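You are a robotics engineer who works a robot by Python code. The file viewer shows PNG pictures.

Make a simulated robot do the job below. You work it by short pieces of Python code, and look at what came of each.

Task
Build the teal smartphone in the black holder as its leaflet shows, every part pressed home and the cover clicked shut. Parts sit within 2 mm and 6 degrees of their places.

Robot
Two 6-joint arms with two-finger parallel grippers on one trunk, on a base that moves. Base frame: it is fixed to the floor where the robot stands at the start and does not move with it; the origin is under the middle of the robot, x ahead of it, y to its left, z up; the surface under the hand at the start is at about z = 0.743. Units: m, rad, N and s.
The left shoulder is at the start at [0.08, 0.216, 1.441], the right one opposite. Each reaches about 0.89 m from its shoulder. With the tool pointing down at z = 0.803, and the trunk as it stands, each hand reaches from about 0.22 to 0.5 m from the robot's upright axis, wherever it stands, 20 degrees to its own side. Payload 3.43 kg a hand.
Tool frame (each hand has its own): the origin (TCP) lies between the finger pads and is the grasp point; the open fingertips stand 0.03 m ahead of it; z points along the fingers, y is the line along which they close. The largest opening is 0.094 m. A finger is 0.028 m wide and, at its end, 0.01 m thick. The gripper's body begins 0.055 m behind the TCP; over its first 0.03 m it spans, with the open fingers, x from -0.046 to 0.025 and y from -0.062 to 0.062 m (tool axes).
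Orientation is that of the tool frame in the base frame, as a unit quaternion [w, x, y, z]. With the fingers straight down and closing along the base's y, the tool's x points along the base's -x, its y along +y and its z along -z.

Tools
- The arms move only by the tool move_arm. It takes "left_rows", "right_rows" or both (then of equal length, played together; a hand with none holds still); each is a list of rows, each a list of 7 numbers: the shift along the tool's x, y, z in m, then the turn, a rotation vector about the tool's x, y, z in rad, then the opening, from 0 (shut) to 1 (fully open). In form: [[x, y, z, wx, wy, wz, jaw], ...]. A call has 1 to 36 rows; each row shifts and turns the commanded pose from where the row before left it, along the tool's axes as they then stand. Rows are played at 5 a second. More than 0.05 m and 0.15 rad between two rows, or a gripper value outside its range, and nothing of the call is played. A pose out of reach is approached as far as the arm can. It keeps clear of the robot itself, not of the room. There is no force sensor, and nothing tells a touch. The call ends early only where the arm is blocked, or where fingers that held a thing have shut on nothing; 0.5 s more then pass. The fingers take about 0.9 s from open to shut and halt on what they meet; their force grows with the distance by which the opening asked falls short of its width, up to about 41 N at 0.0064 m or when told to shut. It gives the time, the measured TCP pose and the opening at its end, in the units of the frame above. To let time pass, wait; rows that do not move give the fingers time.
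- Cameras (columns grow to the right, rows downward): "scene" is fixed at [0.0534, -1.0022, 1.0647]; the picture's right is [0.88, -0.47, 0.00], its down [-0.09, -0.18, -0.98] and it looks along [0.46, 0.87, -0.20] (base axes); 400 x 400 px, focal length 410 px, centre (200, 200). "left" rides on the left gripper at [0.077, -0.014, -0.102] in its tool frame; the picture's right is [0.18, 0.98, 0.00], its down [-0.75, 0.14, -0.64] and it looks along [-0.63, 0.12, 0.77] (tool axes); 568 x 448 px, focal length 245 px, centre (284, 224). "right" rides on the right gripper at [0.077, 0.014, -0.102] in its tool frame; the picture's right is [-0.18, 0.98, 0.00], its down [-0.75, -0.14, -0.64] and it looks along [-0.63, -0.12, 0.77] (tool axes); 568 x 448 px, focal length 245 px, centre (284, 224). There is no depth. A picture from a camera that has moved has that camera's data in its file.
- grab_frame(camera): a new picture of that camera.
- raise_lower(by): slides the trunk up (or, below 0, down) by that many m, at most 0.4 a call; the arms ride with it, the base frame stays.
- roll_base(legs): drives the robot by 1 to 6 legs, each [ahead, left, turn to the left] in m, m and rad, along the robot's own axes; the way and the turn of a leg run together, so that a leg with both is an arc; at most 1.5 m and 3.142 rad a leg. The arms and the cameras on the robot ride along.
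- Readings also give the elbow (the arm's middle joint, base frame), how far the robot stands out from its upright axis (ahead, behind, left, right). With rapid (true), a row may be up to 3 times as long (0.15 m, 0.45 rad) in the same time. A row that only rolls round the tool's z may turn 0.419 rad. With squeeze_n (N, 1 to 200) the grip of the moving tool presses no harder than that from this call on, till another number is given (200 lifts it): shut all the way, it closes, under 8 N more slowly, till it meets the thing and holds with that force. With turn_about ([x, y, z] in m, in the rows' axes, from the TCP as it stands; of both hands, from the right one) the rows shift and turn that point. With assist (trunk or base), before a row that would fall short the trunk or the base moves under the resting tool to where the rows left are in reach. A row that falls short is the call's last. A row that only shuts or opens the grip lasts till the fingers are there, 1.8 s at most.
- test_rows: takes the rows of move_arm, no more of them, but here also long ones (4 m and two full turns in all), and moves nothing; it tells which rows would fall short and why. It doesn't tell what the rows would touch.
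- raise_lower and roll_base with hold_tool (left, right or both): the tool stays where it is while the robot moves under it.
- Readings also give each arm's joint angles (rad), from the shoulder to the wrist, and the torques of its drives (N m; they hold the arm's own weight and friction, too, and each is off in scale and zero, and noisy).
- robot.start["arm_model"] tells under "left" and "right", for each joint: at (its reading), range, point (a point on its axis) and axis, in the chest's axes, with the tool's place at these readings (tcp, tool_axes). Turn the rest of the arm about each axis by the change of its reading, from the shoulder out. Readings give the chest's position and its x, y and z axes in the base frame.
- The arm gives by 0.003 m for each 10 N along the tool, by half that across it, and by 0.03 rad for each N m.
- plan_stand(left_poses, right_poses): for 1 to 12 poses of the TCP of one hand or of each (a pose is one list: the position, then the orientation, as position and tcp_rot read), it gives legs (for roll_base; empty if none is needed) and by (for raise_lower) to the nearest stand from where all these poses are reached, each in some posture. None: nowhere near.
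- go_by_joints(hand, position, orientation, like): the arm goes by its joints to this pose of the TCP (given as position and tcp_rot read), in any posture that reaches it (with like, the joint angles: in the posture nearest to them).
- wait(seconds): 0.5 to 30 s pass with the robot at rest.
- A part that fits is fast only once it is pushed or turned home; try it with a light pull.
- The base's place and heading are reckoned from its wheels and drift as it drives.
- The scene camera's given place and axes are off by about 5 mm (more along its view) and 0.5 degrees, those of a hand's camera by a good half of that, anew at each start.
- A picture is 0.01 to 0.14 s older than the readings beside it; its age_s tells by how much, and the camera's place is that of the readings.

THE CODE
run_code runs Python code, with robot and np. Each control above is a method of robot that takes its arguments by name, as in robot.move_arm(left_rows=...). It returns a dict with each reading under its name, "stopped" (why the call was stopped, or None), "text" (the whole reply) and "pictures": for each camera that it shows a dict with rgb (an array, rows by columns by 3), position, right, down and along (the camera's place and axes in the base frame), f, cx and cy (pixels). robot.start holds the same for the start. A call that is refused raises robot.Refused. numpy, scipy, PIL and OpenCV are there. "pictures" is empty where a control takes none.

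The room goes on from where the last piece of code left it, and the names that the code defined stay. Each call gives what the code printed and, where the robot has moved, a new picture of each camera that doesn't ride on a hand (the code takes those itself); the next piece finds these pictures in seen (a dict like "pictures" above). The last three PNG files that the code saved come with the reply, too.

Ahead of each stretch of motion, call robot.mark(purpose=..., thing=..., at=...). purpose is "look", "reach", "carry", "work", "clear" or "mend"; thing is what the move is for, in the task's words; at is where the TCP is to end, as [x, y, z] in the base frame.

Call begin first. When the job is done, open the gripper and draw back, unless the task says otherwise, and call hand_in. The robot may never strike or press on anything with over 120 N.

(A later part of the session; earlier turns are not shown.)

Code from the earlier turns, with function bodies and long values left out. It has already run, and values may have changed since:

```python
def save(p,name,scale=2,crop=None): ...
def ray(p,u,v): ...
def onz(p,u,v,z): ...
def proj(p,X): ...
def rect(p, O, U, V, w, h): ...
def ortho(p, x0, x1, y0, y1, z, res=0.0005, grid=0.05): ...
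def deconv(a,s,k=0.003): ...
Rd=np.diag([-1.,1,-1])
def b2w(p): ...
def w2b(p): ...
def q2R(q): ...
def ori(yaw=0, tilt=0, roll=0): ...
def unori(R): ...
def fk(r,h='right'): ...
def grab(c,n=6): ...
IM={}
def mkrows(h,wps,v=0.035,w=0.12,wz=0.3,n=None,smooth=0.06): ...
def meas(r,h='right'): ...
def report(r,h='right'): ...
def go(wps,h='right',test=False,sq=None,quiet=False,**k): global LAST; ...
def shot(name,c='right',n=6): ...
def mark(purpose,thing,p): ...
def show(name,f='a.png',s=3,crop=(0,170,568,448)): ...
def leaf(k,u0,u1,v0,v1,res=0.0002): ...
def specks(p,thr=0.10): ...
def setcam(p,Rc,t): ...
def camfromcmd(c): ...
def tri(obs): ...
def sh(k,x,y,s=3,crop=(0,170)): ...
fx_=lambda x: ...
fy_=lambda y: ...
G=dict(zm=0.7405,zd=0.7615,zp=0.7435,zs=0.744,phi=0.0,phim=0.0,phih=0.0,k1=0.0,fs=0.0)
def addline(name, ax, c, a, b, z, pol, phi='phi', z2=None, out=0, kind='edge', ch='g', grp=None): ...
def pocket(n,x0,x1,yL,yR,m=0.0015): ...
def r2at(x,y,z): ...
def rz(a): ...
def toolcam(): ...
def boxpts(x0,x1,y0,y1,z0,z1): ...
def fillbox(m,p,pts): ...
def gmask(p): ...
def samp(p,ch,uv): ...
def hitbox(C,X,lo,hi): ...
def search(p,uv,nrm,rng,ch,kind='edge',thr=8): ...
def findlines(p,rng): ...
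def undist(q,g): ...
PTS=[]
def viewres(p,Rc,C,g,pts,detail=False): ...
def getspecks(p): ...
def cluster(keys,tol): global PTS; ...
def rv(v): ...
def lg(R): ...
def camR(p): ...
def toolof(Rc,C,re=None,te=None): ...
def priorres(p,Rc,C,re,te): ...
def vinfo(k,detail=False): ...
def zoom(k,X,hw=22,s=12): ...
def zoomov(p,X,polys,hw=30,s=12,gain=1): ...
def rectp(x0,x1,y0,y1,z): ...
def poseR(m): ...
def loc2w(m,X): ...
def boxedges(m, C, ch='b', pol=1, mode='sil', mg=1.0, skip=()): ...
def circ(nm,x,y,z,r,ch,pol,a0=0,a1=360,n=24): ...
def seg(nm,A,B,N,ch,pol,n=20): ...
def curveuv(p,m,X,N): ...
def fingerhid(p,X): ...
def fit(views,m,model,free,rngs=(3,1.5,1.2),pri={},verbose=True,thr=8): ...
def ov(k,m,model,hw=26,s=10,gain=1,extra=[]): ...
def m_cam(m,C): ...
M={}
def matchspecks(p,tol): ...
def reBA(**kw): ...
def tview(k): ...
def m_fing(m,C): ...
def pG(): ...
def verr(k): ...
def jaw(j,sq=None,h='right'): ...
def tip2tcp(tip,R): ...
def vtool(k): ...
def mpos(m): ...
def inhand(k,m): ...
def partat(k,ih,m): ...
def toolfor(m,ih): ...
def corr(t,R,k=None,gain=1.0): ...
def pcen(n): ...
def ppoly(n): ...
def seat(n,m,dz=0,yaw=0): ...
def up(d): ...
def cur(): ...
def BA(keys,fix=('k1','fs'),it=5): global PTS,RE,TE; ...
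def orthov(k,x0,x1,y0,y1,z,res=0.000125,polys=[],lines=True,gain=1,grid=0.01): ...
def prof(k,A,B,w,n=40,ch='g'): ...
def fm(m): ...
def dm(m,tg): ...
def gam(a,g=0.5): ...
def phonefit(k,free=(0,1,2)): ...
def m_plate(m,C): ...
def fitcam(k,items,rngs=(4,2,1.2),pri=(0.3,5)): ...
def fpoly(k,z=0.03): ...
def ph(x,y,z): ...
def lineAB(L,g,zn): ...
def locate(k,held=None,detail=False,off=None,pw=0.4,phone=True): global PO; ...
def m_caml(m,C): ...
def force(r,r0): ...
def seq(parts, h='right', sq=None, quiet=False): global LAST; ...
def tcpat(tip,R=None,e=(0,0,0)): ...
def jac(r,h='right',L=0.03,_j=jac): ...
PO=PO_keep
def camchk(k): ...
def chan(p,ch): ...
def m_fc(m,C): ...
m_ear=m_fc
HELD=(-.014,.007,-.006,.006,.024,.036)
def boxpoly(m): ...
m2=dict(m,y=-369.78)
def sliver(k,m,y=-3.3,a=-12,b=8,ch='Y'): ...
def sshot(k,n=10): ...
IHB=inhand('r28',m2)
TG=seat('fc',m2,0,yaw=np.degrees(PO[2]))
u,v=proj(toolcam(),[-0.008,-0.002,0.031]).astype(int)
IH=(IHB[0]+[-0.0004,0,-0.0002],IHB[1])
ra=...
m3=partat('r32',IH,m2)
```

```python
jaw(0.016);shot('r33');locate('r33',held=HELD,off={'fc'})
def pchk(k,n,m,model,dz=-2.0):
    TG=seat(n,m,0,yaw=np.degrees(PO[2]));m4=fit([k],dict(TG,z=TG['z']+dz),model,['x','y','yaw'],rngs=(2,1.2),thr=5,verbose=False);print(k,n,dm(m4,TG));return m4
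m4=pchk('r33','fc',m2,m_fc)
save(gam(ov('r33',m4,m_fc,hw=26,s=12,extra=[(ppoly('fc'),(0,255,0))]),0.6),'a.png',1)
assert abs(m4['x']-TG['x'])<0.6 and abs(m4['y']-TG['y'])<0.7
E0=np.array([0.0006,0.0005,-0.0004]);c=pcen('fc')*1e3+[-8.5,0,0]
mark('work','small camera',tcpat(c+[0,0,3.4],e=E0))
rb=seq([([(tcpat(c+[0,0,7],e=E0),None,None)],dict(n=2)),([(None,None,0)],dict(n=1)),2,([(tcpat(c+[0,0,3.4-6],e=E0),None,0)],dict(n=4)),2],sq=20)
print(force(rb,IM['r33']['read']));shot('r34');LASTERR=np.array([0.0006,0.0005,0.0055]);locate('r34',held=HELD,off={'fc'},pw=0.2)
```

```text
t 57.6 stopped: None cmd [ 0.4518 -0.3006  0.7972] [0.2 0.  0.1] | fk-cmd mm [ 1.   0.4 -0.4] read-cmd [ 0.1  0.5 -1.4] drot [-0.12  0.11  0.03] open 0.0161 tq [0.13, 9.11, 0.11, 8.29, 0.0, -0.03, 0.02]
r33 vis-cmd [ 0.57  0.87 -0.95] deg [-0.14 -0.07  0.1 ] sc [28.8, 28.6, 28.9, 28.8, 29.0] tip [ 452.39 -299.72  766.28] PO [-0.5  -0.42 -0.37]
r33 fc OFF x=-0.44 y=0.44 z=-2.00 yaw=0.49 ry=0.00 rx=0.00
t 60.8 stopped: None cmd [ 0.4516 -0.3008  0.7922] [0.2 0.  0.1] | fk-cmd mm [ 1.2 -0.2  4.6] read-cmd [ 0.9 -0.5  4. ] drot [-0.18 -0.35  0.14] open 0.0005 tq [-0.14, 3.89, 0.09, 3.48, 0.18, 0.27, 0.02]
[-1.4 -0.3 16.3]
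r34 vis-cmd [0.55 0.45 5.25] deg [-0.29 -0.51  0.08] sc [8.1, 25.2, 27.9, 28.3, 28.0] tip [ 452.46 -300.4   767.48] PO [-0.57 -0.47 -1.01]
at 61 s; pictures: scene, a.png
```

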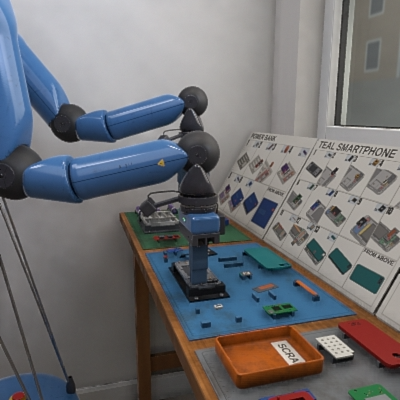

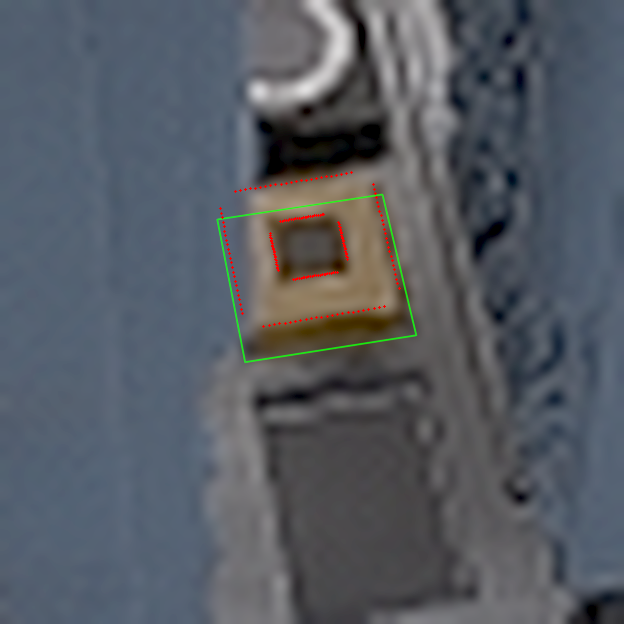

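```python
m2['H']=5.2;M['fc']=m2
E0=np.array([0.0006,0.0005,-0.0007])
seq([([(tcpat(c+[0,0,5],e=E0),None,0)],dict(n=2)),([(None,None,0.014)],dict(n=1)),2,([(tcpat(c+[0,0.3,2.15],e=E0),None,None)],dict(n=1)),2])
shot('r35');locate('r35',held=HELD,off={'fc'});m4=pchk('r35','fc',m2,m_fc);pchk('r33','fc',m2,m_fc)
jaw(0,sq=1);shot('r36');locate('r36',held=HELD,off={'fc'});sliver('r36',m4)
ra=seq([([(cur()+up(0.0013),None,None)],dict(n=2)),1])
shot('r37');locate('r37',held=HELD,off={'fc'},detail=True);sliver('r37',m4)
save(np.hstack([gam(np.clip(zoom(tview(k),[-0.008,-0.002,0.031],13,20)*2.0,0,255),0.7) for k in['r35','r36','r37']]),'a.png',1)
```

```text
t 63.0 stopped: None cmd [ 0.4516 -0.3005  0.7973] [0.2 0.  0.1] | fk-cmd mm [-0.2 -0.  -0.6] read-cmd [ 0.8 -0.2 -2.2] drot [-0.08 -0.23  0.14] open 0.0139 tq [0.04, 9.49, 0.15, 8.07, 0.02, 0.08, 0.0]
r35 vis-cmd [ 0.05  0.2  -0.49] deg [-0.21 -0.32  0.08] sc [26.9, 26.9, 11.1, 26.9, 26.9] tip [ 451.85 -300.31  766.79] PO [-0.48 -0.43 -0.63]
r35 fc OFF x=-0.33 y=0.45 z=-2.00 yaw=0.44 ry=0.00 rx=0.00
r33 fc OFF x=-0.20 y=0.41 z=-2.00 yaw=0.48 ry=0.00 rx=0.00
t 63.9 stopped: None cmd [ 0.4516 -0.3005  0.7973] [0.2 0.  0.1] | fk-cmd mm [ 0.6 -0.3 -0.2] read-cmd [ 1.2 -0.3 -2.6] drot [-0.08 -0.23  0.14] open 0.0082 tq [0.05, 9.41, 0.07, 8.04, 0.01, 0.09, 0.02]
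r36 vis-cmd [ 0.46  0.05 -0.89] deg [-0.21 -0.31  0.07] sc [27.9, 28.1, 28.0, 28.0, 27.9] tip [ 452.25 -300.46  766.38] PO [-0.49 -0.5  -0.73]
r36 Y -12:14 -11.5:12 -11:12 -10.5:13 -10:14 -9.5:15 -9:15 -8.5:12 -8:4 -7.5:-1 -7:0 -6.5:2 -6:8 -5.5:9 -5:7 -4.5:25 -4:43 -3.5:39 -3:36 -2.5:37 -2:34 -1.5:29 -1:30 -0.5:36 0:41 0.5:43 1:48 1.5:53 2:57 2.5:63 3:65 3.5:63 4:62 4.5:60 5:64 5.5:66 6:62 6.5:58 7:55 7.5:51 8:51
t 65.4 stopped: None cmd [ 0.4516 -0.3005  0.7986] [0.2 0.  0.1] | fk-cmd mm [ 0.7 -0.3 -0.2] read-cmd [ 0.9  0.2 -1.8] drot [-0.09 -0.11  0.14] open 0.0088 tq [-0.01, 8.84, 0.04, 8.45, -0.02, -0.13, 0.01]
r37 vis-cmd [ 0.33  0.15 -0.69] deg [-0.19 -0.24  0.08] sc [26.3, 26.4, 26.5, 26.4, 26.2] tip [ 452.09 -300.35  767.89] PO [-0.57 -0.46 -1.13]
    bat_x0:18:0.10 bat_x1:18:-0.10 bat_yL:42:-0.00 bat_yR:49:0.10 mot_x0:10:0.20 mot_x1:10:0.10 mot_yL:10:-0.00 mot_yR:10:-0.10 deck_x1:78:-0.20 deck_yL:49:-0.10 pl_x0:120:-0.00 pl_yL:86:-0.00 pl_yR:22:-0.05 mat_x0:70:0.10 mat_yR:47:0.00 mat_yL:9:0.10 bat_x0#2:18:-0.00 bat_x1#2:11:-0.10 specks:2:0.16
r37 Y -12:12 -11.5:13 -11:10 -10.5:8 -10:10 -9.5:8 -9:6 -8.5:10 -8:15 -7.5:16 -7:13 -6.5:8 -6:9 -5.5:12 -5:11 -4.5:7 -4:13 -3.5:33 -3:42 -2.5:39 -2:38 -1.5:36 -1:32 -0.5:36 0:41 0.5:42 1:44 1.5:48 2:53 2.5:57 3:62 3.5:63 4:64 4.5:65 5:63 5.5:61 6:61 6.5:62 7:58 7.5:54 8:52
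at 65 s; pictures: scene, a.png
```

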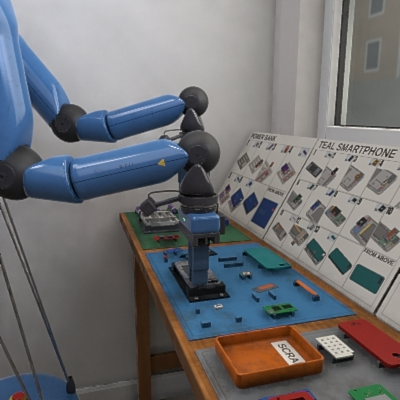

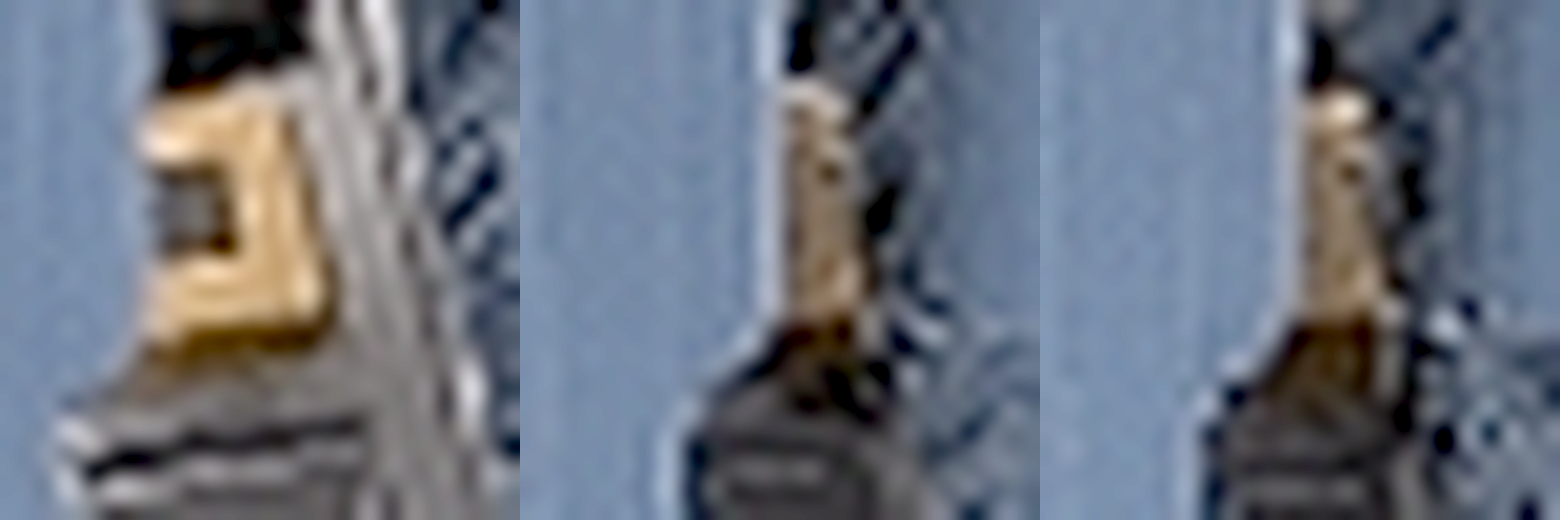

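```python
seq([([(cur()-up(0.0011),None,None)],dict(n=1)),1])
m=M['ear'];R=ori(m['yaw']);g=loc2w(m,[-6.3,0,m['H']])*1e3
rb=seq([([(None,None,0.014)],dict(n=1)),([(tcpat(c+[0,0,7],e=E0),None,None)],dict(n=2)),([(None,None,0)],dict(n=1)),1,([(tcpat(c+[0,0,3.2-5],e=E0),None,0)],dict(n=3)),2],sq=20)
print(force(rb,IM['r33']['read']));shot('r38');LASTERR=np.array([0.0006,0.0005,0.0045]);locate('r38',held=HELD,off={'fc'},pw=0.2);OFF={'cam','fc'}
mark('reach','earpiece',tcpat(g-[0,0,1.4],R))
seq([([(cur()+up(0.016),None,0)],dict(n=2)),([(tcpat(g+[0,5,30],R),R,0.018),(tcpat(g+[0,0,4],R),R,0.018)],dict(v=0.02,w=0.14)),2])
shot('r39');locate('r39',detail=True)
M['ear']=m=fit(['r2','r26','r39'],m,m_ear,['x','y','yaw','L','W','H','li','wi'],rngs=(2,1.5,1.2))
show('r39');save(np.hstack([ov('r39',m,m_ear,24,12),zoom('r39',pcen('fc'),24,12)]),'b.png',1)
```

```text
t 65.9 stopped: None cmd [ 0.4516 -0.3005  0.7975] [0.2 0.  0.1] | fk-cmd mm [ 1.  -0.4 -0.1] read-cmd [ 1.8 -1.4 -0.9] drot [-0.09 -0.11  0.14] open 0.0089 tq [0.08, 8.54, 0.08, 8.26, -0.02, 0.06, 0.0]
t 69.1 stopped: None cmd [ 0.4516 -0.3008  0.7933] [0.2 0.  0.1] | fk-cmd mm [ 1.  -0.1  3.7] read-cmd [ 0.7 -0.5  1.5] drot [-0.18 -0.35  0.14] open 0.0 tq [-0.1, 5.49, 0.08, 4.5, 0.16, 0.56, 0.02]
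[-2.6  0.1 13.8]
r38 vis-cmd [0.05 0.47 4.15] deg [-0.3  -0.49  0.07] sc [7.6, 27.7, 28.1, 28.1, 27.7] tip [ 451.94 -300.38  767.48] PO [-0.42 -0.45 -1.06]
t 71.2 stopped: None cmd [ 0.4634 -0.3634  0.7822] [ 5.1 -0.   0. ] | fk-cmd mm [ 1.1 -1.   0.2] read-cmd [ 0.9 -1.3 -0.7] drot [ 0.23  0.03 -0.33] open 0.018 tq [-0.27, 11.04, 0.07, 8.69, -0.1, 0.03, 0.05]
r39 vis-cmd [ 0.66 -0.13 -0.39] deg [ 0.15 -0.21 -0.25] sc [24.4, 15.4, 24.7, 24.7] tip [ 464.2  -363.42  751.77] PO [-0.42 -0.27 -1.39]
    bat_x0:18:0.10 bat_x1:18:-0.00 bat_yL:15:-0.00 bat_yR:49:0.00 ear_x0:7:0.20 ear_x1:7:-0.00 ear_yR:13:0.00 mot_x1:8:0.10 mot_yR:10:-0.10 sim_x1:16:-0.00 sim_yL:21:0.00 sim_yR:21:-0.10 deck_x1:106:-0.30 pl_x0:86:-0.00 pl_yR:26:0.00 mat_x0:46:0.15 mat_yR:43:0.10 bat_x0#2:3:0.10 bat_x1#2:11:-0.00
{'x': 469.71, 'y': -362.73, 'z': 743.6, 'yaw': 5.02, 'L': 13.2, 'W': 8.68, 'H': 4.73, 'li': 9.33, 'wi': 3.71, 'hi': 4.71}
    x1:24:-0.10 x0:24:0.00 yL:24:0.09 yR:24:-0.11 ix1:24:-0.05 ix0:24:0.00 iyL:24:-0.01 iyR:24:-0.10
    x1:23:0.00 x0:20:-0.01 yL:24:0.10 ix1:24:0.00 ix0:24:-0.00 iyL:24:-0.20 iyR:24:0.19
    x1:24:-0.16 x0:23:0.40 yL:20:-0.26 yR:24:0.04 ix1:24:0.09 ix0:24:0.01 iyL:24:0.10 iyR:24:0.01
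at 71 s; pictures: scene, a.png, b.png
```

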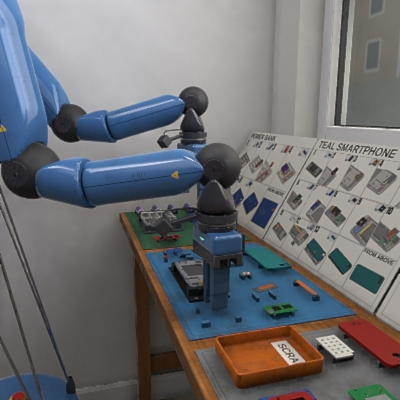

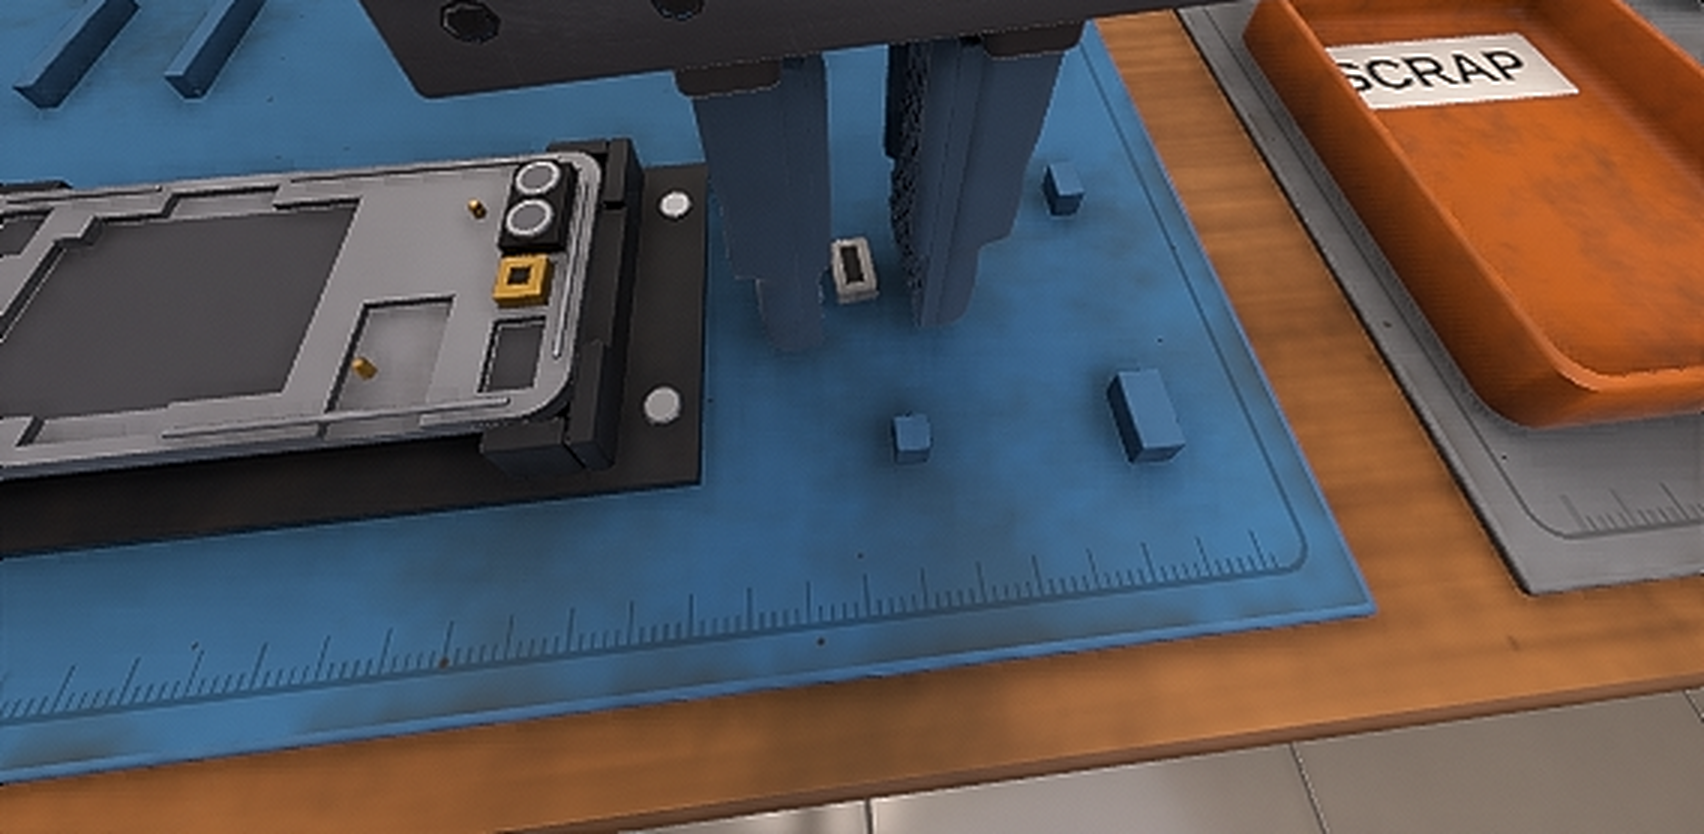

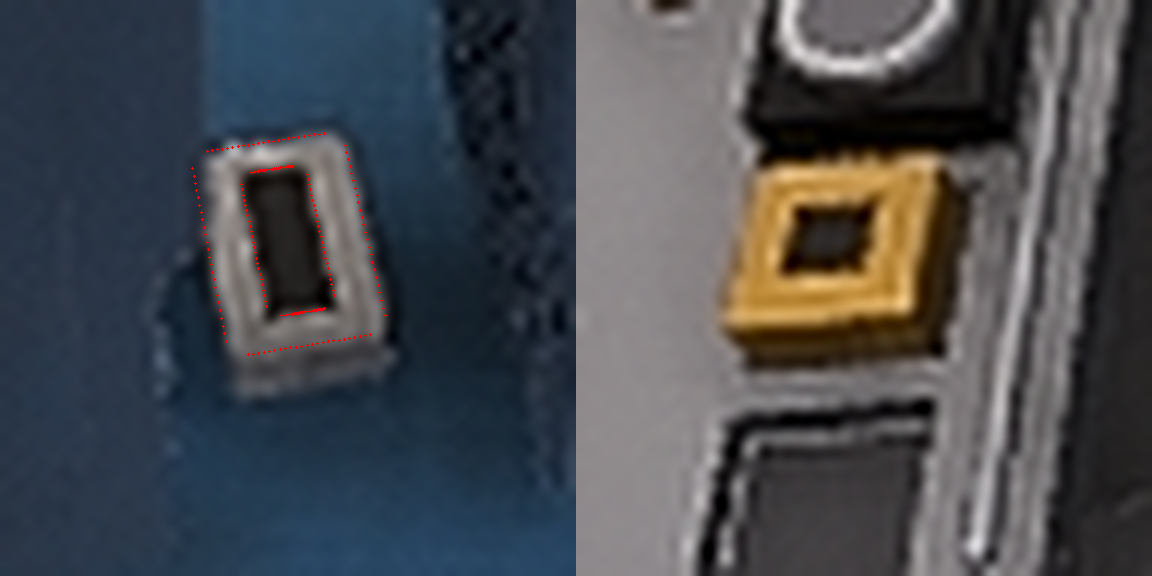

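```python
def addspecks(keys,tol=0.0006):
    global PTS
    al=[(k,onz(IM[k],s[0],s[1],G['zm'])[:2],IM[k]['position']) for k in keys for s in IM[k]['sp']]
    al=[a for a in al if np.linalg.norm(PTS-a[1],axis=1).min()>0.0015];new=[]
    X=np.array([a[1] for a in al]);Cs=np.array([a[2] for a in al]);used=np.zeros(len(al),bool)
    for i in range(len(al)):
        if used[i]: continue
        g=(np.linalg.norm(X-X[i],axis=1)<tol)&~used;used|=g
        if g.sum()>1 and np.ptp(Cs[g],axis=0).max()>0.015: new.append(X[g].mean(0))
    if new: PTS=np.vstack([PTS,new])
    print('specks',len(PTS))
addspecks([k for k in IM if k[0]=='r' and 'sp' in IM[k] and k not in('r12','r12b','r16')])
locate('r39',detail=True)
e,dR=verr('r39');R=ori(m['yaw']+0.1);g=loc2w(m,[-6.5,0,2.7])*1e3
seq([([(tcpat(g,R,e),R,0.013)],dict(n=2)),1])
jaw(0,sq=6);shot('r40');HELD=(-.014,.007,-.006,.006,.024,.036);locate('r40',held=HELD)
t,R=vtool('r40');q=R.T@(mpos(m)-t);IH=(q*[1,0,1],Rd.copy());print(q);sliver('r39',m,-3,-12,9);sliver('r40',partat('r40',IH,m),-3,-12,9)
TG=seat('ear',m,0,yaw=np.degrees(PO[2]));t,R=toolfor(dict(TG,z=TG['z']+1.2),IH);t=t-[0.0005,0.0005,-0.0007]
mark('carry','earpiece',t-up(0.002))
seq([([(cur()+up(0.012),None,None),(cur()+[-0.004,0.012,0.034],None,None),(t+up(0.013),R,None)],dict(v=0.018)),([(t,R,None)],dict(n=3)),3])
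shot('r41');locate('r41',held=HELD,off={'ear'},detail=True);TG=seat('ear',m,0,yaw=np.degrees(PO[2]));m3=partat('r41',IH,m);print(dm(m3,TG));sliver('r41',m3,-3,-12,9)
save(np.hstack([gam(zoomov(IM[k],mpos(partat(k,IH,m)),boxpoly(partat(k,IH,m))+[(ppoly('ear'),(255,255,0))],22,16),0.7) for k in['r40','r41']]),'a.png',1)
```

```text
specks 27
r39 vis-cmd [ 0.67 -0.11 -0.35] deg [ 0.15 -0.19 -0.25] sc [25.8, 25.7, 25.8, 25.7] tip [ 464.19 -363.41  751.81] PO [-0.4  -0.22 -1.37]
    bat_x0:18:0.10 bat_x1:18:-0.00 bat_yL:15:-0.00 bat_yR:49:-0.00 ear_x0:7:0.20 ear_x1:7:-0.00 ear_yR:13:-0.00 mot_x1:8:0.10 mot_yR:10:-0.10 sim_x1:16:-0.00 sim_yL:21:0.10 sim_yR:21:-0.00 deck_x1:106:-0.30 pl_x0:86:-0.00 pl_yR:26:-0.10 mat_x0:47:0.10 mat_yR:43:0.10 bat_x0#2:3:0.10 bat_x1#2:11:-0.00 specks:1:0.04
t 71.9 stopped: None cmd [ 0.4625 -0.3633  0.7767] [ 5.1 -0.   0. ] | fk-cmd mm [ 1.  -0.6 -0.3] read-cmd [ 1.4 -0.  -2.8] drot [ 0.02 -0.11  0.27] open 0.0132 tq [0.12, 10.49, 0.1, 8.46, 0.0, 0.03, -0.01]
t 72.7 stopped: None cmd [ 0.4625 -0.3633  0.7767] [ 5.1 -0.   0. ] | fk-cmd mm [ 0.6 -0.4 -0.3] read-cmd [ 1.6  0.  -2.3] drot [0.11 0.02 0.27] open 0.0081 tq [0.05, 11.34, 0.1, 8.21, -0.02, -0.01, 0.01]
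r40 vis-cmd [ 1.02 -0.11 -0.21] deg [ 0.16 -0.09  0.2 ] sc [25.3, 25.2, 25.3, 25.3] tip [ 463.53 -363.29  746.44] PO [-0.35 -0.23 -1.65]
[-0.0062 -0.      0.0328]
r39 Y -12:47 -11.5:45 -11:43 -10.5:42 -10:38 -9.5:43 -9:58 -8.5:69 -8:62 -7.5:58 -7:71 -6.5:92 -6:103 -5.5:102 -5:107 -4.5:111 -4:113 -3.5:117 -3:120 -2.5:119 -2:120 -1.5:121 -1:117 -0.5:120 0:125 0.5:128 1:127 1.5:124 2:124 2.5:126 3:130 3.5:131 4:126 4.5:120 5:123 5.5:131 6:126 6.5:97 7:60 7.5:53 8:65 8.5:65 9:62
r40 Y -12:17 -11.5:18 -11:19 -10.5:19 -10:18 -9.5:16 -9:15 -8.5:26 -8:43 -7.5:40 -7:36 -6.5:38 -6:31 -5.5:37 -5:55 -4.5:57 -4:54 -3.5:55 -3:57 -2.5:57 -2:55 -1.5:58 -1:63 -0.5:60 0:57 0.5:56 1:54 1.5:55 2:59 2.5:61 3:63 3.5:63 4:62 4.5:62 5:63 5.5:66 6:68 6.5:66 7:58 7.5:53 8:54 8.5:55 9:55
t 75.4 stopped: None cmd [ 0.4404 -0.3006  0.7992] [ 0.3 -0.   0. ] | fk-cmd mm [ 1.3  0.4 -0.2] read-cmd [ 1.4  0.3 -1. ] drot [ 0.26 -0.32 -0.04] open 0.0081 tq [0.05, 8.08, 0.14, 8.61, 0.0, 0.0, 0.02]
r41 vis-cmd [ 0.81  0.51 -0.89] deg [ 0.18 -0.44 -0.04] sc [28.2, 28.1, 27.9, 27.9, 28.1] tip [ 441.47 -299.97  768.29] PO [-0.39 -0.31 -1.16]
    bat_x0:18:0.05 bat_x1:9:-0.10 bat_yL:42:-0.00 bat_yR:49:0.10 mot_x0:10:0.15 mot_x1:10:0.10 mot_yL:10:-0.00 mot_yR:10:-0.00 deck_x1:64:-0.10 deck_yL:49:-0.00 pl_x0:120:-0.00 pl_yL:86:-0.00 pl_yR:9:-0.10 mat_x0:69:-0.00 mat_yR:38:0.00 mat_yL:11:0.10 bat_x0#2:18:-0.00 bat_x1#2:11:-0.10 specks:3:0.14
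OFF x=0.58 y=0.20 z=1.06 yaw=-0.07 ry=-0.44 rx=0.18
r41 Y -12:5 -11.5:3 -11:4 -10.5:9 -10:9 -9.5:6 -9:6 -8.5:16 -8:30 -7.5:31 -7:31 -6.5:32 -6:28 -5.5:39 -5:55 -4.5:55 -4:54 -3.5:57 -3:57 -2.5:57 -2:55 -1.5:58 -1:63 -0.5:63 0:59 0.5:56 1:54 1.5:56 2:61 2.5:63 3:67 3.5:70 4:65 4.5:67 5:82 5.5:83 6:74 6.5:69 7:66 7.5:62 8:57 8.5:56 9:57
at 75 s; pictures: scene, a.png
```

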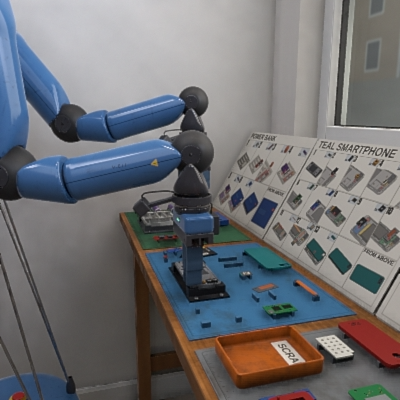

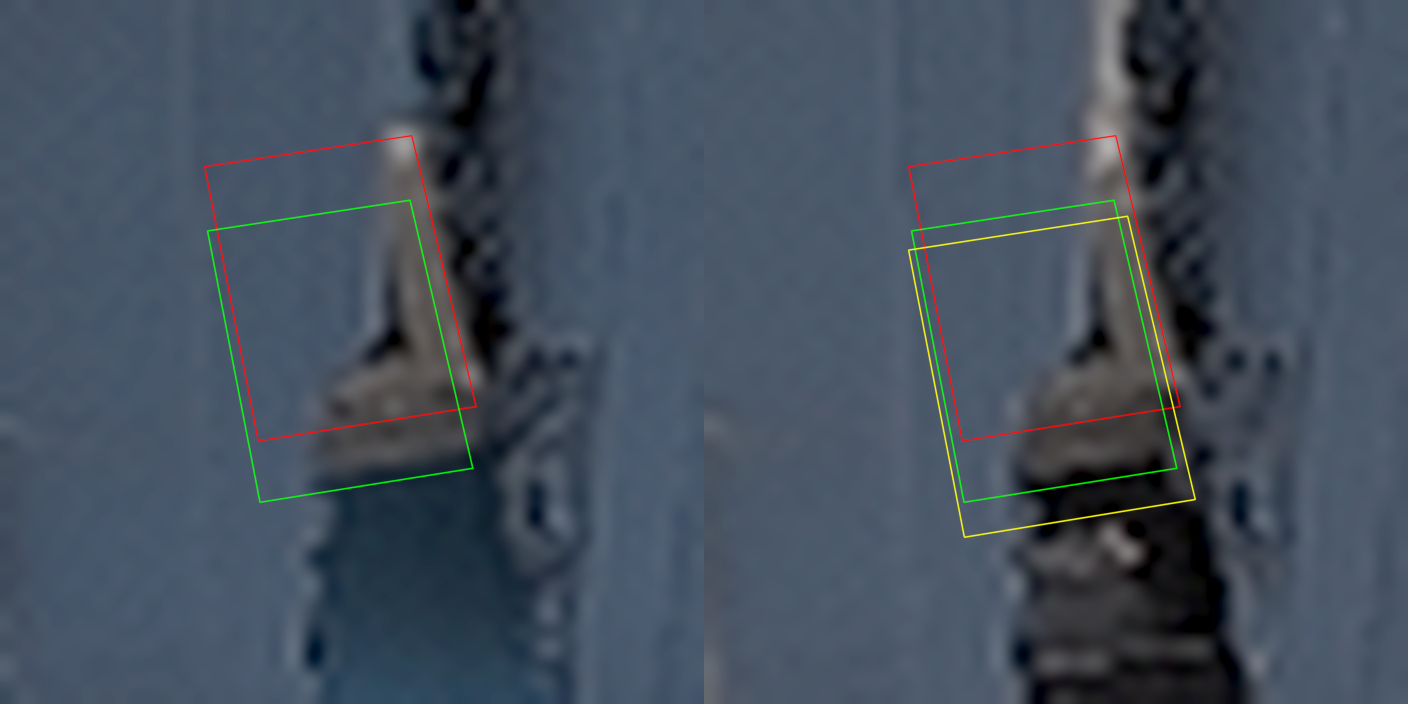

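```python
IH=(IH[0]+[-0.00065,0,0],IH[1])
def nudge(d,n=1,hold=2,R=None): return seq([([(cur()+np.array(d)*1e-3,R,None)],dict(n=n)),hold])
nudge([-1.2,-0.15,-0.4]);shot('r42');locate('r42',held=HELD,off={'ear'});TG=seat('ear',m,0,yaw=np.degrees(PO[2]));m3=partat('r42',IH,m);print(dm(m3,TG));sliver('r42',m3,-3,-11,-3)
if abs(m3['x']-TG['x'])<0.4 and abs(m3['y']-TG['y'])<0.4:
    ra=nudge([0,0,TG['z']-m3['z']-0.75],n=2,hold=1);print(force(ra,IM['r41']['read']))
    shot('r43');locate('r43',held=HELD,off={'ear'});m3=partat('r43',IH,m);print(dm(m3,TG));sliver('r43',m3,-3,-11,-3)
```

```text
t 76.1 stopped: None cmd [ 0.4392 -0.3007  0.7988] [ 0.3 -0.   0. ] | fk-cmd mm [ 0.9  0.4 -0.5] read-cmd [ 0.9  0.1 -1.6] drot [ 0.26 -0.32 -0.04] open 0.0081 tq [-0.14, 8.18, 0.09, 8.52, -0.03, 0.01, 0.02]
r42 vis-cmd [ 0.53  0.4  -0.92] deg [ 0.18 -0.42 -0.03] sc [26.5, 26.5, 26.5, 26.5, 26.4] tip [ 439.99 -300.23  767.85] PO [-0.41 -0.32 -1.01]
OFF x=-0.25 y=-0.03 z=0.63 yaw=-0.07 ry=-0.42 rx=0.18
r42 Y -11:19 -10.5:15 -10:9 -9.5:3 -9:15 -8.5:32 -8:29 -7.5:28 -7:28 -6.5:28 -6:42 -5.5:53 -5:51 -4.5:52 -4:54 -3.5:53 -3:53
t 76.8 stopped: None cmd [ 0.4392 -0.3007  0.7974] [ 0.3 -0.   0. ] | fk-cmd mm [ 1.2  0.3 -0.1] read-cmd [ 1.5 -0.3 -2.2] drot [ 0.26 -0.32 -0.04] open 0.0081 tq [-0.05, 8.65, 0.08, 8.38, -0.02, -0.05, 0.01]
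[ 0.   0.  -0.1]
r43 vis-cmd [ 0.75  0.41 -0.97] deg [ 0.18 -0.44 -0.06] sc [26.8, 26.8, 26.0, 26.8, 26.9] tip [ 440.21 -300.22  766.44] PO [-0.38 -0.33 -1.23]
OFF x=-0.03 y=-0.03 z=-0.79 yaw=-0.10 ry=-0.44 rx=0.18
r43 Y -11:26 -10.5:23 -10:20 -9.5:16 -9:18 -8.5:21 -8:26 -7.5:24 -7:20 -6.5:29 -6:45 -5.5:54 -5:51 -4.5:52 -4:56 -3.5:55 -3:54
at 77 s; pictures: scene
```

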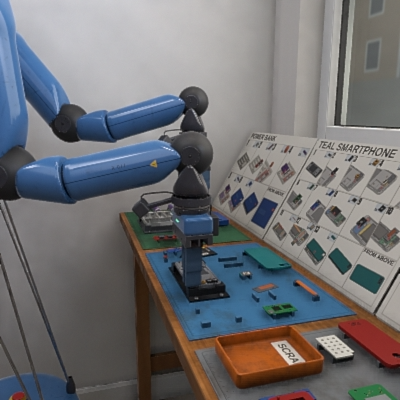

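```python
jaw(0.016,sq=20);shot('r44');locate('r44',held=HELD,off={'ear'});m4=pchk('r44','ear',m,m_ear)
save(gam(ov('r44',m4,m_ear,hw=26,s=12,extra=[(ppoly('ear'),(0,255,0))]),0.6),'a.png',1)
assert abs(m4['x']-TG['x'])<0.65 and abs(m4['y']-TG['y'])<0.7
E0=np.array([0.0008,0.0005,-0.0009]);R=ori(0,-3);c=pcen('ear')*1e3+[-12,3,2.4+0.7]
mark('work','earpiece',tcpat(c,R,e=E0))
rb=seq([([(tcpat(c+[3,-1,3.5],R,e=E0),R,None)],dict(n=2)),([(tcpat(c+[0,0,3.5],R,e=E0),None,0)],dict(n=1)),2,([(tcpat(c+[0,0,-5],R,e=E0),None,0)],dict(n=3)),2],sq=20)
print(force(rb,IM['r44']['read']));shot('r45');LASTERR=np.array([0.0006,0.0005,0.004]);locate('r45',held=HELD,off={'ear'},pw=0.2);OFF={'cam','fc','ear'}
t,R=vtool('r45');print('edge',(t+R@[-0.014,0,0.03])*1e3)
save(np.hstack([orthov(k,0.415,0.505,-0.135,-0.05,0.754,0.00016,lines=False) for k in['r1','r3','r44']]),'b.png',1)
save(np.hstack([zoom(k,[0.43,-0.12,0.753],18,11) for k in['r0','r1','r44','s0']]),'c.png',1)
```

```text
t 77.6 stopped: None cmd [ 0.4392 -0.3007  0.7974] [ 0.3 -0.   0. ] | fk-cmd mm [ 0.6 -0.2 -1.4] read-cmd [ 1.7 -0.4 -1.7] drot [ 0.26 -0.32 -0.04] open 0.0163 tq [-0.11, 8.31, 0.14, 8.25, 0.07, -0.03, 0.01]
r44 vis-cmd [ 0.81 -0.46 -1.24] deg [ 0.23 -0.36 -0.04] sc [25.7, 25.7, 25.6, 25.7, 25.6] tip [ 440.23 -301.06  766.16] PO [-0.27 -0.12 -1.65]
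r44 ear OFF x=0.32 y=0.17 z=-2.00 yaw=0.50 ry=0.00 rx=0.00
t 79.7 stopped: None cmd [ 0.436  -0.2974  0.7934] [ 0. -3.  0.] | fk-cmd mm [ 1.7 -0.7  4.7] read-cmd [ 1.3 -0.7  4.8] drot [-0.33 -0.85  0.12] open 0.0001 tq [-0.69, 3.35, 0.14, 3.46, 0.6, -0.03, 0.01]
[-0.2 -2.1 14.9]
r45 vis-cmd [ 0.63 -0.19  5.03] deg [-0.28 -0.88  0.14] sc [6.0, 20.8, 23.0, 23.2, 23.2] tip [ 435.5  -297.78  768.44] PO [-0.4  -0.12 -2.56]
edge [ 449.4928 -297.7476  767.9216]
at 80 s; pictures: scene, a.png, b.png, c.png
```

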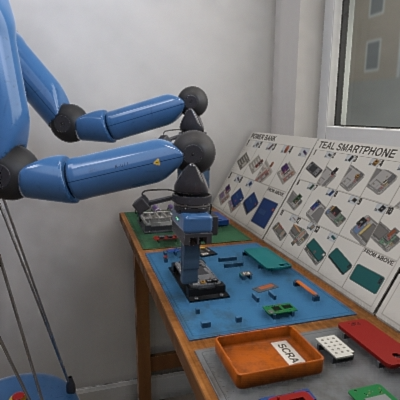

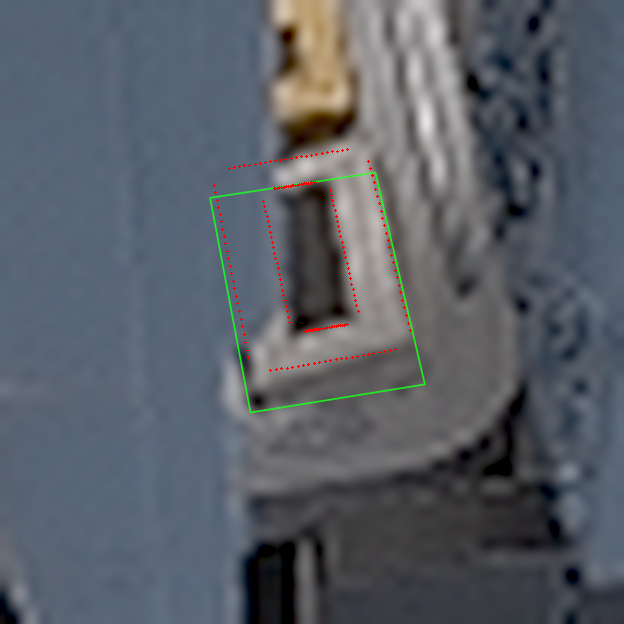

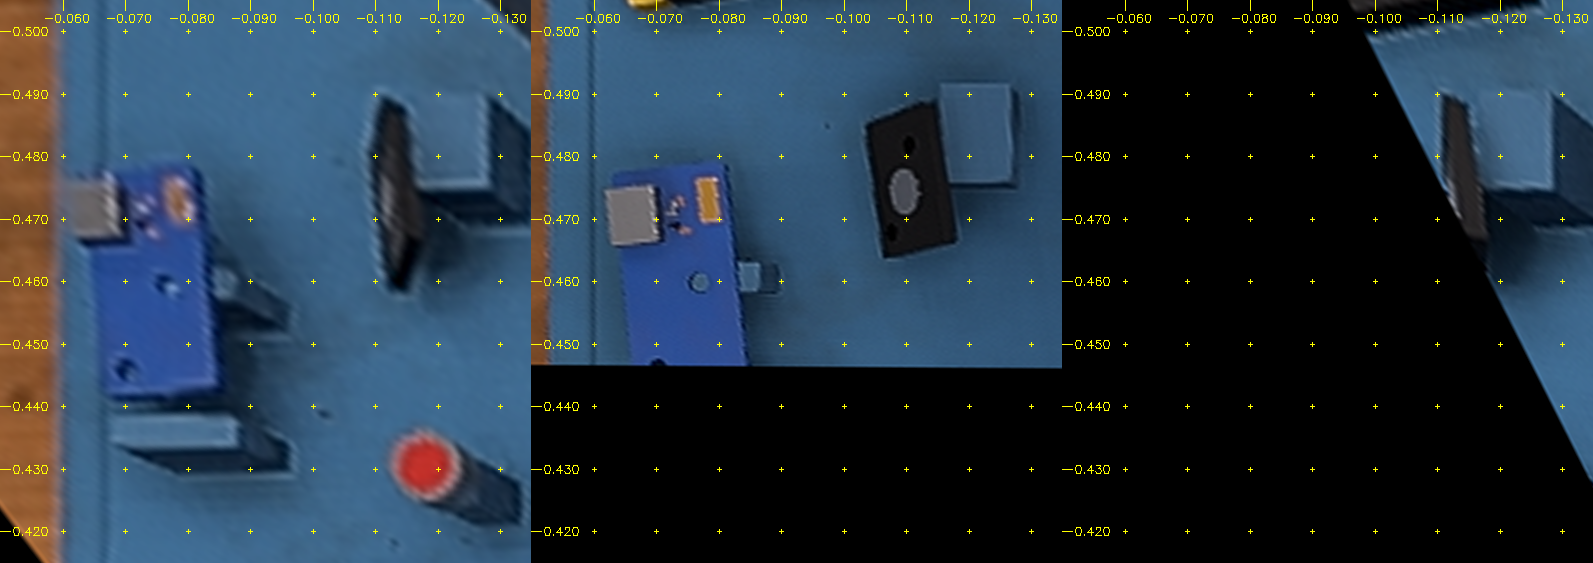

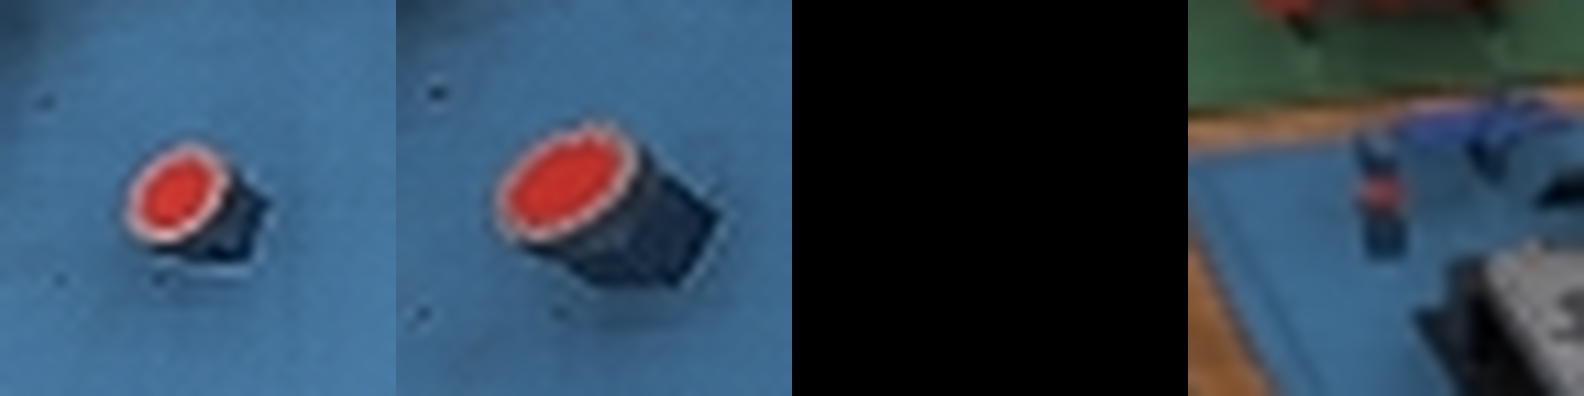

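```python
mark('reach','motor',[0.429,-0.121,0.785])
seq([([(cur()+up(0.016),None,0)],dict(n=2)),([(tcpat([445,-215,782],ori(0)),ori(0),0.02)],dict(v=0.025,w=0.14))])
shot('r46');locate('r46',detail=True)
for k in['r44','r45']: vinfo(k,True)
m5=fit(['r44','r46'],m4,m_ear,['x','y','z','yaw'],rngs=(2,1.2),thr=5);print(dm(m5,TG))
m5=fit(['r44','r46'],m5,m_ear,['x','y','z','yaw','rx','ry'],rngs=(2,1.2),thr=5);print(dm(m5,TG))
show('r46');save(gam(zoomov(IM['r46'],pcen('fc'),[],36,14),0.7),'b.png',1)
```

```text
t 81.5 stopped: None cmd [ 0.445 -0.215  0.812] [ 0. -0.  0.] | fk-cmd mm [ 0.2 -1.6 -0.7] read-cmd [ 1.5 -1.7 -1.8] drot [0.09 0.24 0.22] open 0.02 tq [0.34, 7.4, 0.12, 8.02, 0.1, 0.05, -0.01]
r46 vis-cmd [ 0.14 -1.12 -1.29] deg [-0.05  0.08  0.17] sc [19.0, 18.7, 11.9, 18.7, 18.9] tip [ 445.1  -216.14  780.71] PO [-0.29 -0.03 -3.65]
    sim_x1:12:-0.00 sim_yL:12:0.00 sim_yR:21:-0.10 deck_x1:7:0.10 deck_yR:49:0.10 pl_x0:120:-0.00 pl_yL:86:-0.00 pl_yR:8:0.00 mat_x0:89:-0.10 mat_yR:42:0.00 mat_yL:48:-0.00 bat_x0#2:8:-0.00 specks:2:0.13
r44 vis-cmd mm [ 0.81 -0.46 -1.24] deg [ 0.23 -0.36 -0.04] [('bat_x0', 18, 0.02), ('bat_yL', 42, 0.19), ('bat_yR', 25, 0.25), ('mot_x0', 10, 0.01), ('mot_x1', 10, 0.01), ('mot_yL', 10, 0.08), ('mot_yR', 10, 0.04), ('deck_x1', 39, -0.07), ('deck_yL', 50, 0.02), ('pl_x0', 120, -0.0), ('pl_yL', 86, 0.1), ('mat_x0', 67, -0.0), ('mat_yR', 38, 0.0), ('mat_yL', 9, 0.1), ('bat_x0#2', 18, -0.06), ('bat_x1#2', 11, -0.14), ('specks', 3, 0.07)]
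r45 vis-cmd mm [ 0.63 -0.19  5.03] deg [-0.28 -0.88  0.14] [('bat_x0', 18, -0.14), ('bat_x1', 15, -0.31), ('bat_yL', 42, 0.14), ('bat_yR', 41, 0.24), ('mot_x0', 10, -0.04), ('mot_x1', 4, -0.07), ('mot_yL', 10, 0.09), ('mot_yR', 10, 0.04), ('deck_yL', 49, 0.04), ('pl_x0', 95, -0.0), ('pl_yL', 87, -0.0), ('mat_x0', 71, 0.1), ('mat_yR', 35, 0.0), ('mat_yL', 6, 0.05), ('bat_x0#2', 18, -0.21), ('bat_x1#2', 11, -0.25), ('specks', 2, 0.04)]
{'x': 447.25, 'y': -299.72, 'z': 762.37, 'yaw': 0.74, 'L': 13.2, 'W': 8.68, 'H': 4.73, 'li': 9.33, 'wi': 3.71, 'hi': 4.71, 'rx': 0.0, 'ry': 0.0}
    x1:16:0.54 x0:24:-0.30 yR:24:-0.03 ix1:24:0.41 ix0:24:-0.55 iyL:17:-0.58 iyR:24:-0.03
    x1:24:-0.20 x0:24:0.40 yL:24:0.23 yR:24:-0.15 ix1:24:-0.39 ix0:24:0.14 iyL:24:-0.25 iyR:24:0.03
OFF x=0.14 y=0.44 z=-2.06 yaw=0.44 ry=0.00 rx=0.00
{'x': 447.27, 'y': -299.79, 'z': 762.38, 'yaw': 0.78, 'L': 13.2, 'W': 8.68, 'H': 4.73, 'li': 9.33, 'wi': 3.71, 'hi': 4.71, 'rx': -0.87, 'ry': -0.32}
    x1:16:0.48 x0:24:-0.32 yR:24:-0.03 ix1:24:0.38 ix0:24:-0.57 iyL:17:-0.65 iyR:24:-0.04
    x1:24:-0.26 x0:24:0.42 yL:24:0.14 yR:22:-0.21 ix1:24:-0.41 ix0:24:0.13 iyL:24:-0.30 iyR:24:0.00
OFF x=0.16 y=0.38 z=-2.05 yaw=0.48 ry=-0.32 rx=-0.87
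at 82 s; pictures: scene, a.png, b.png
```

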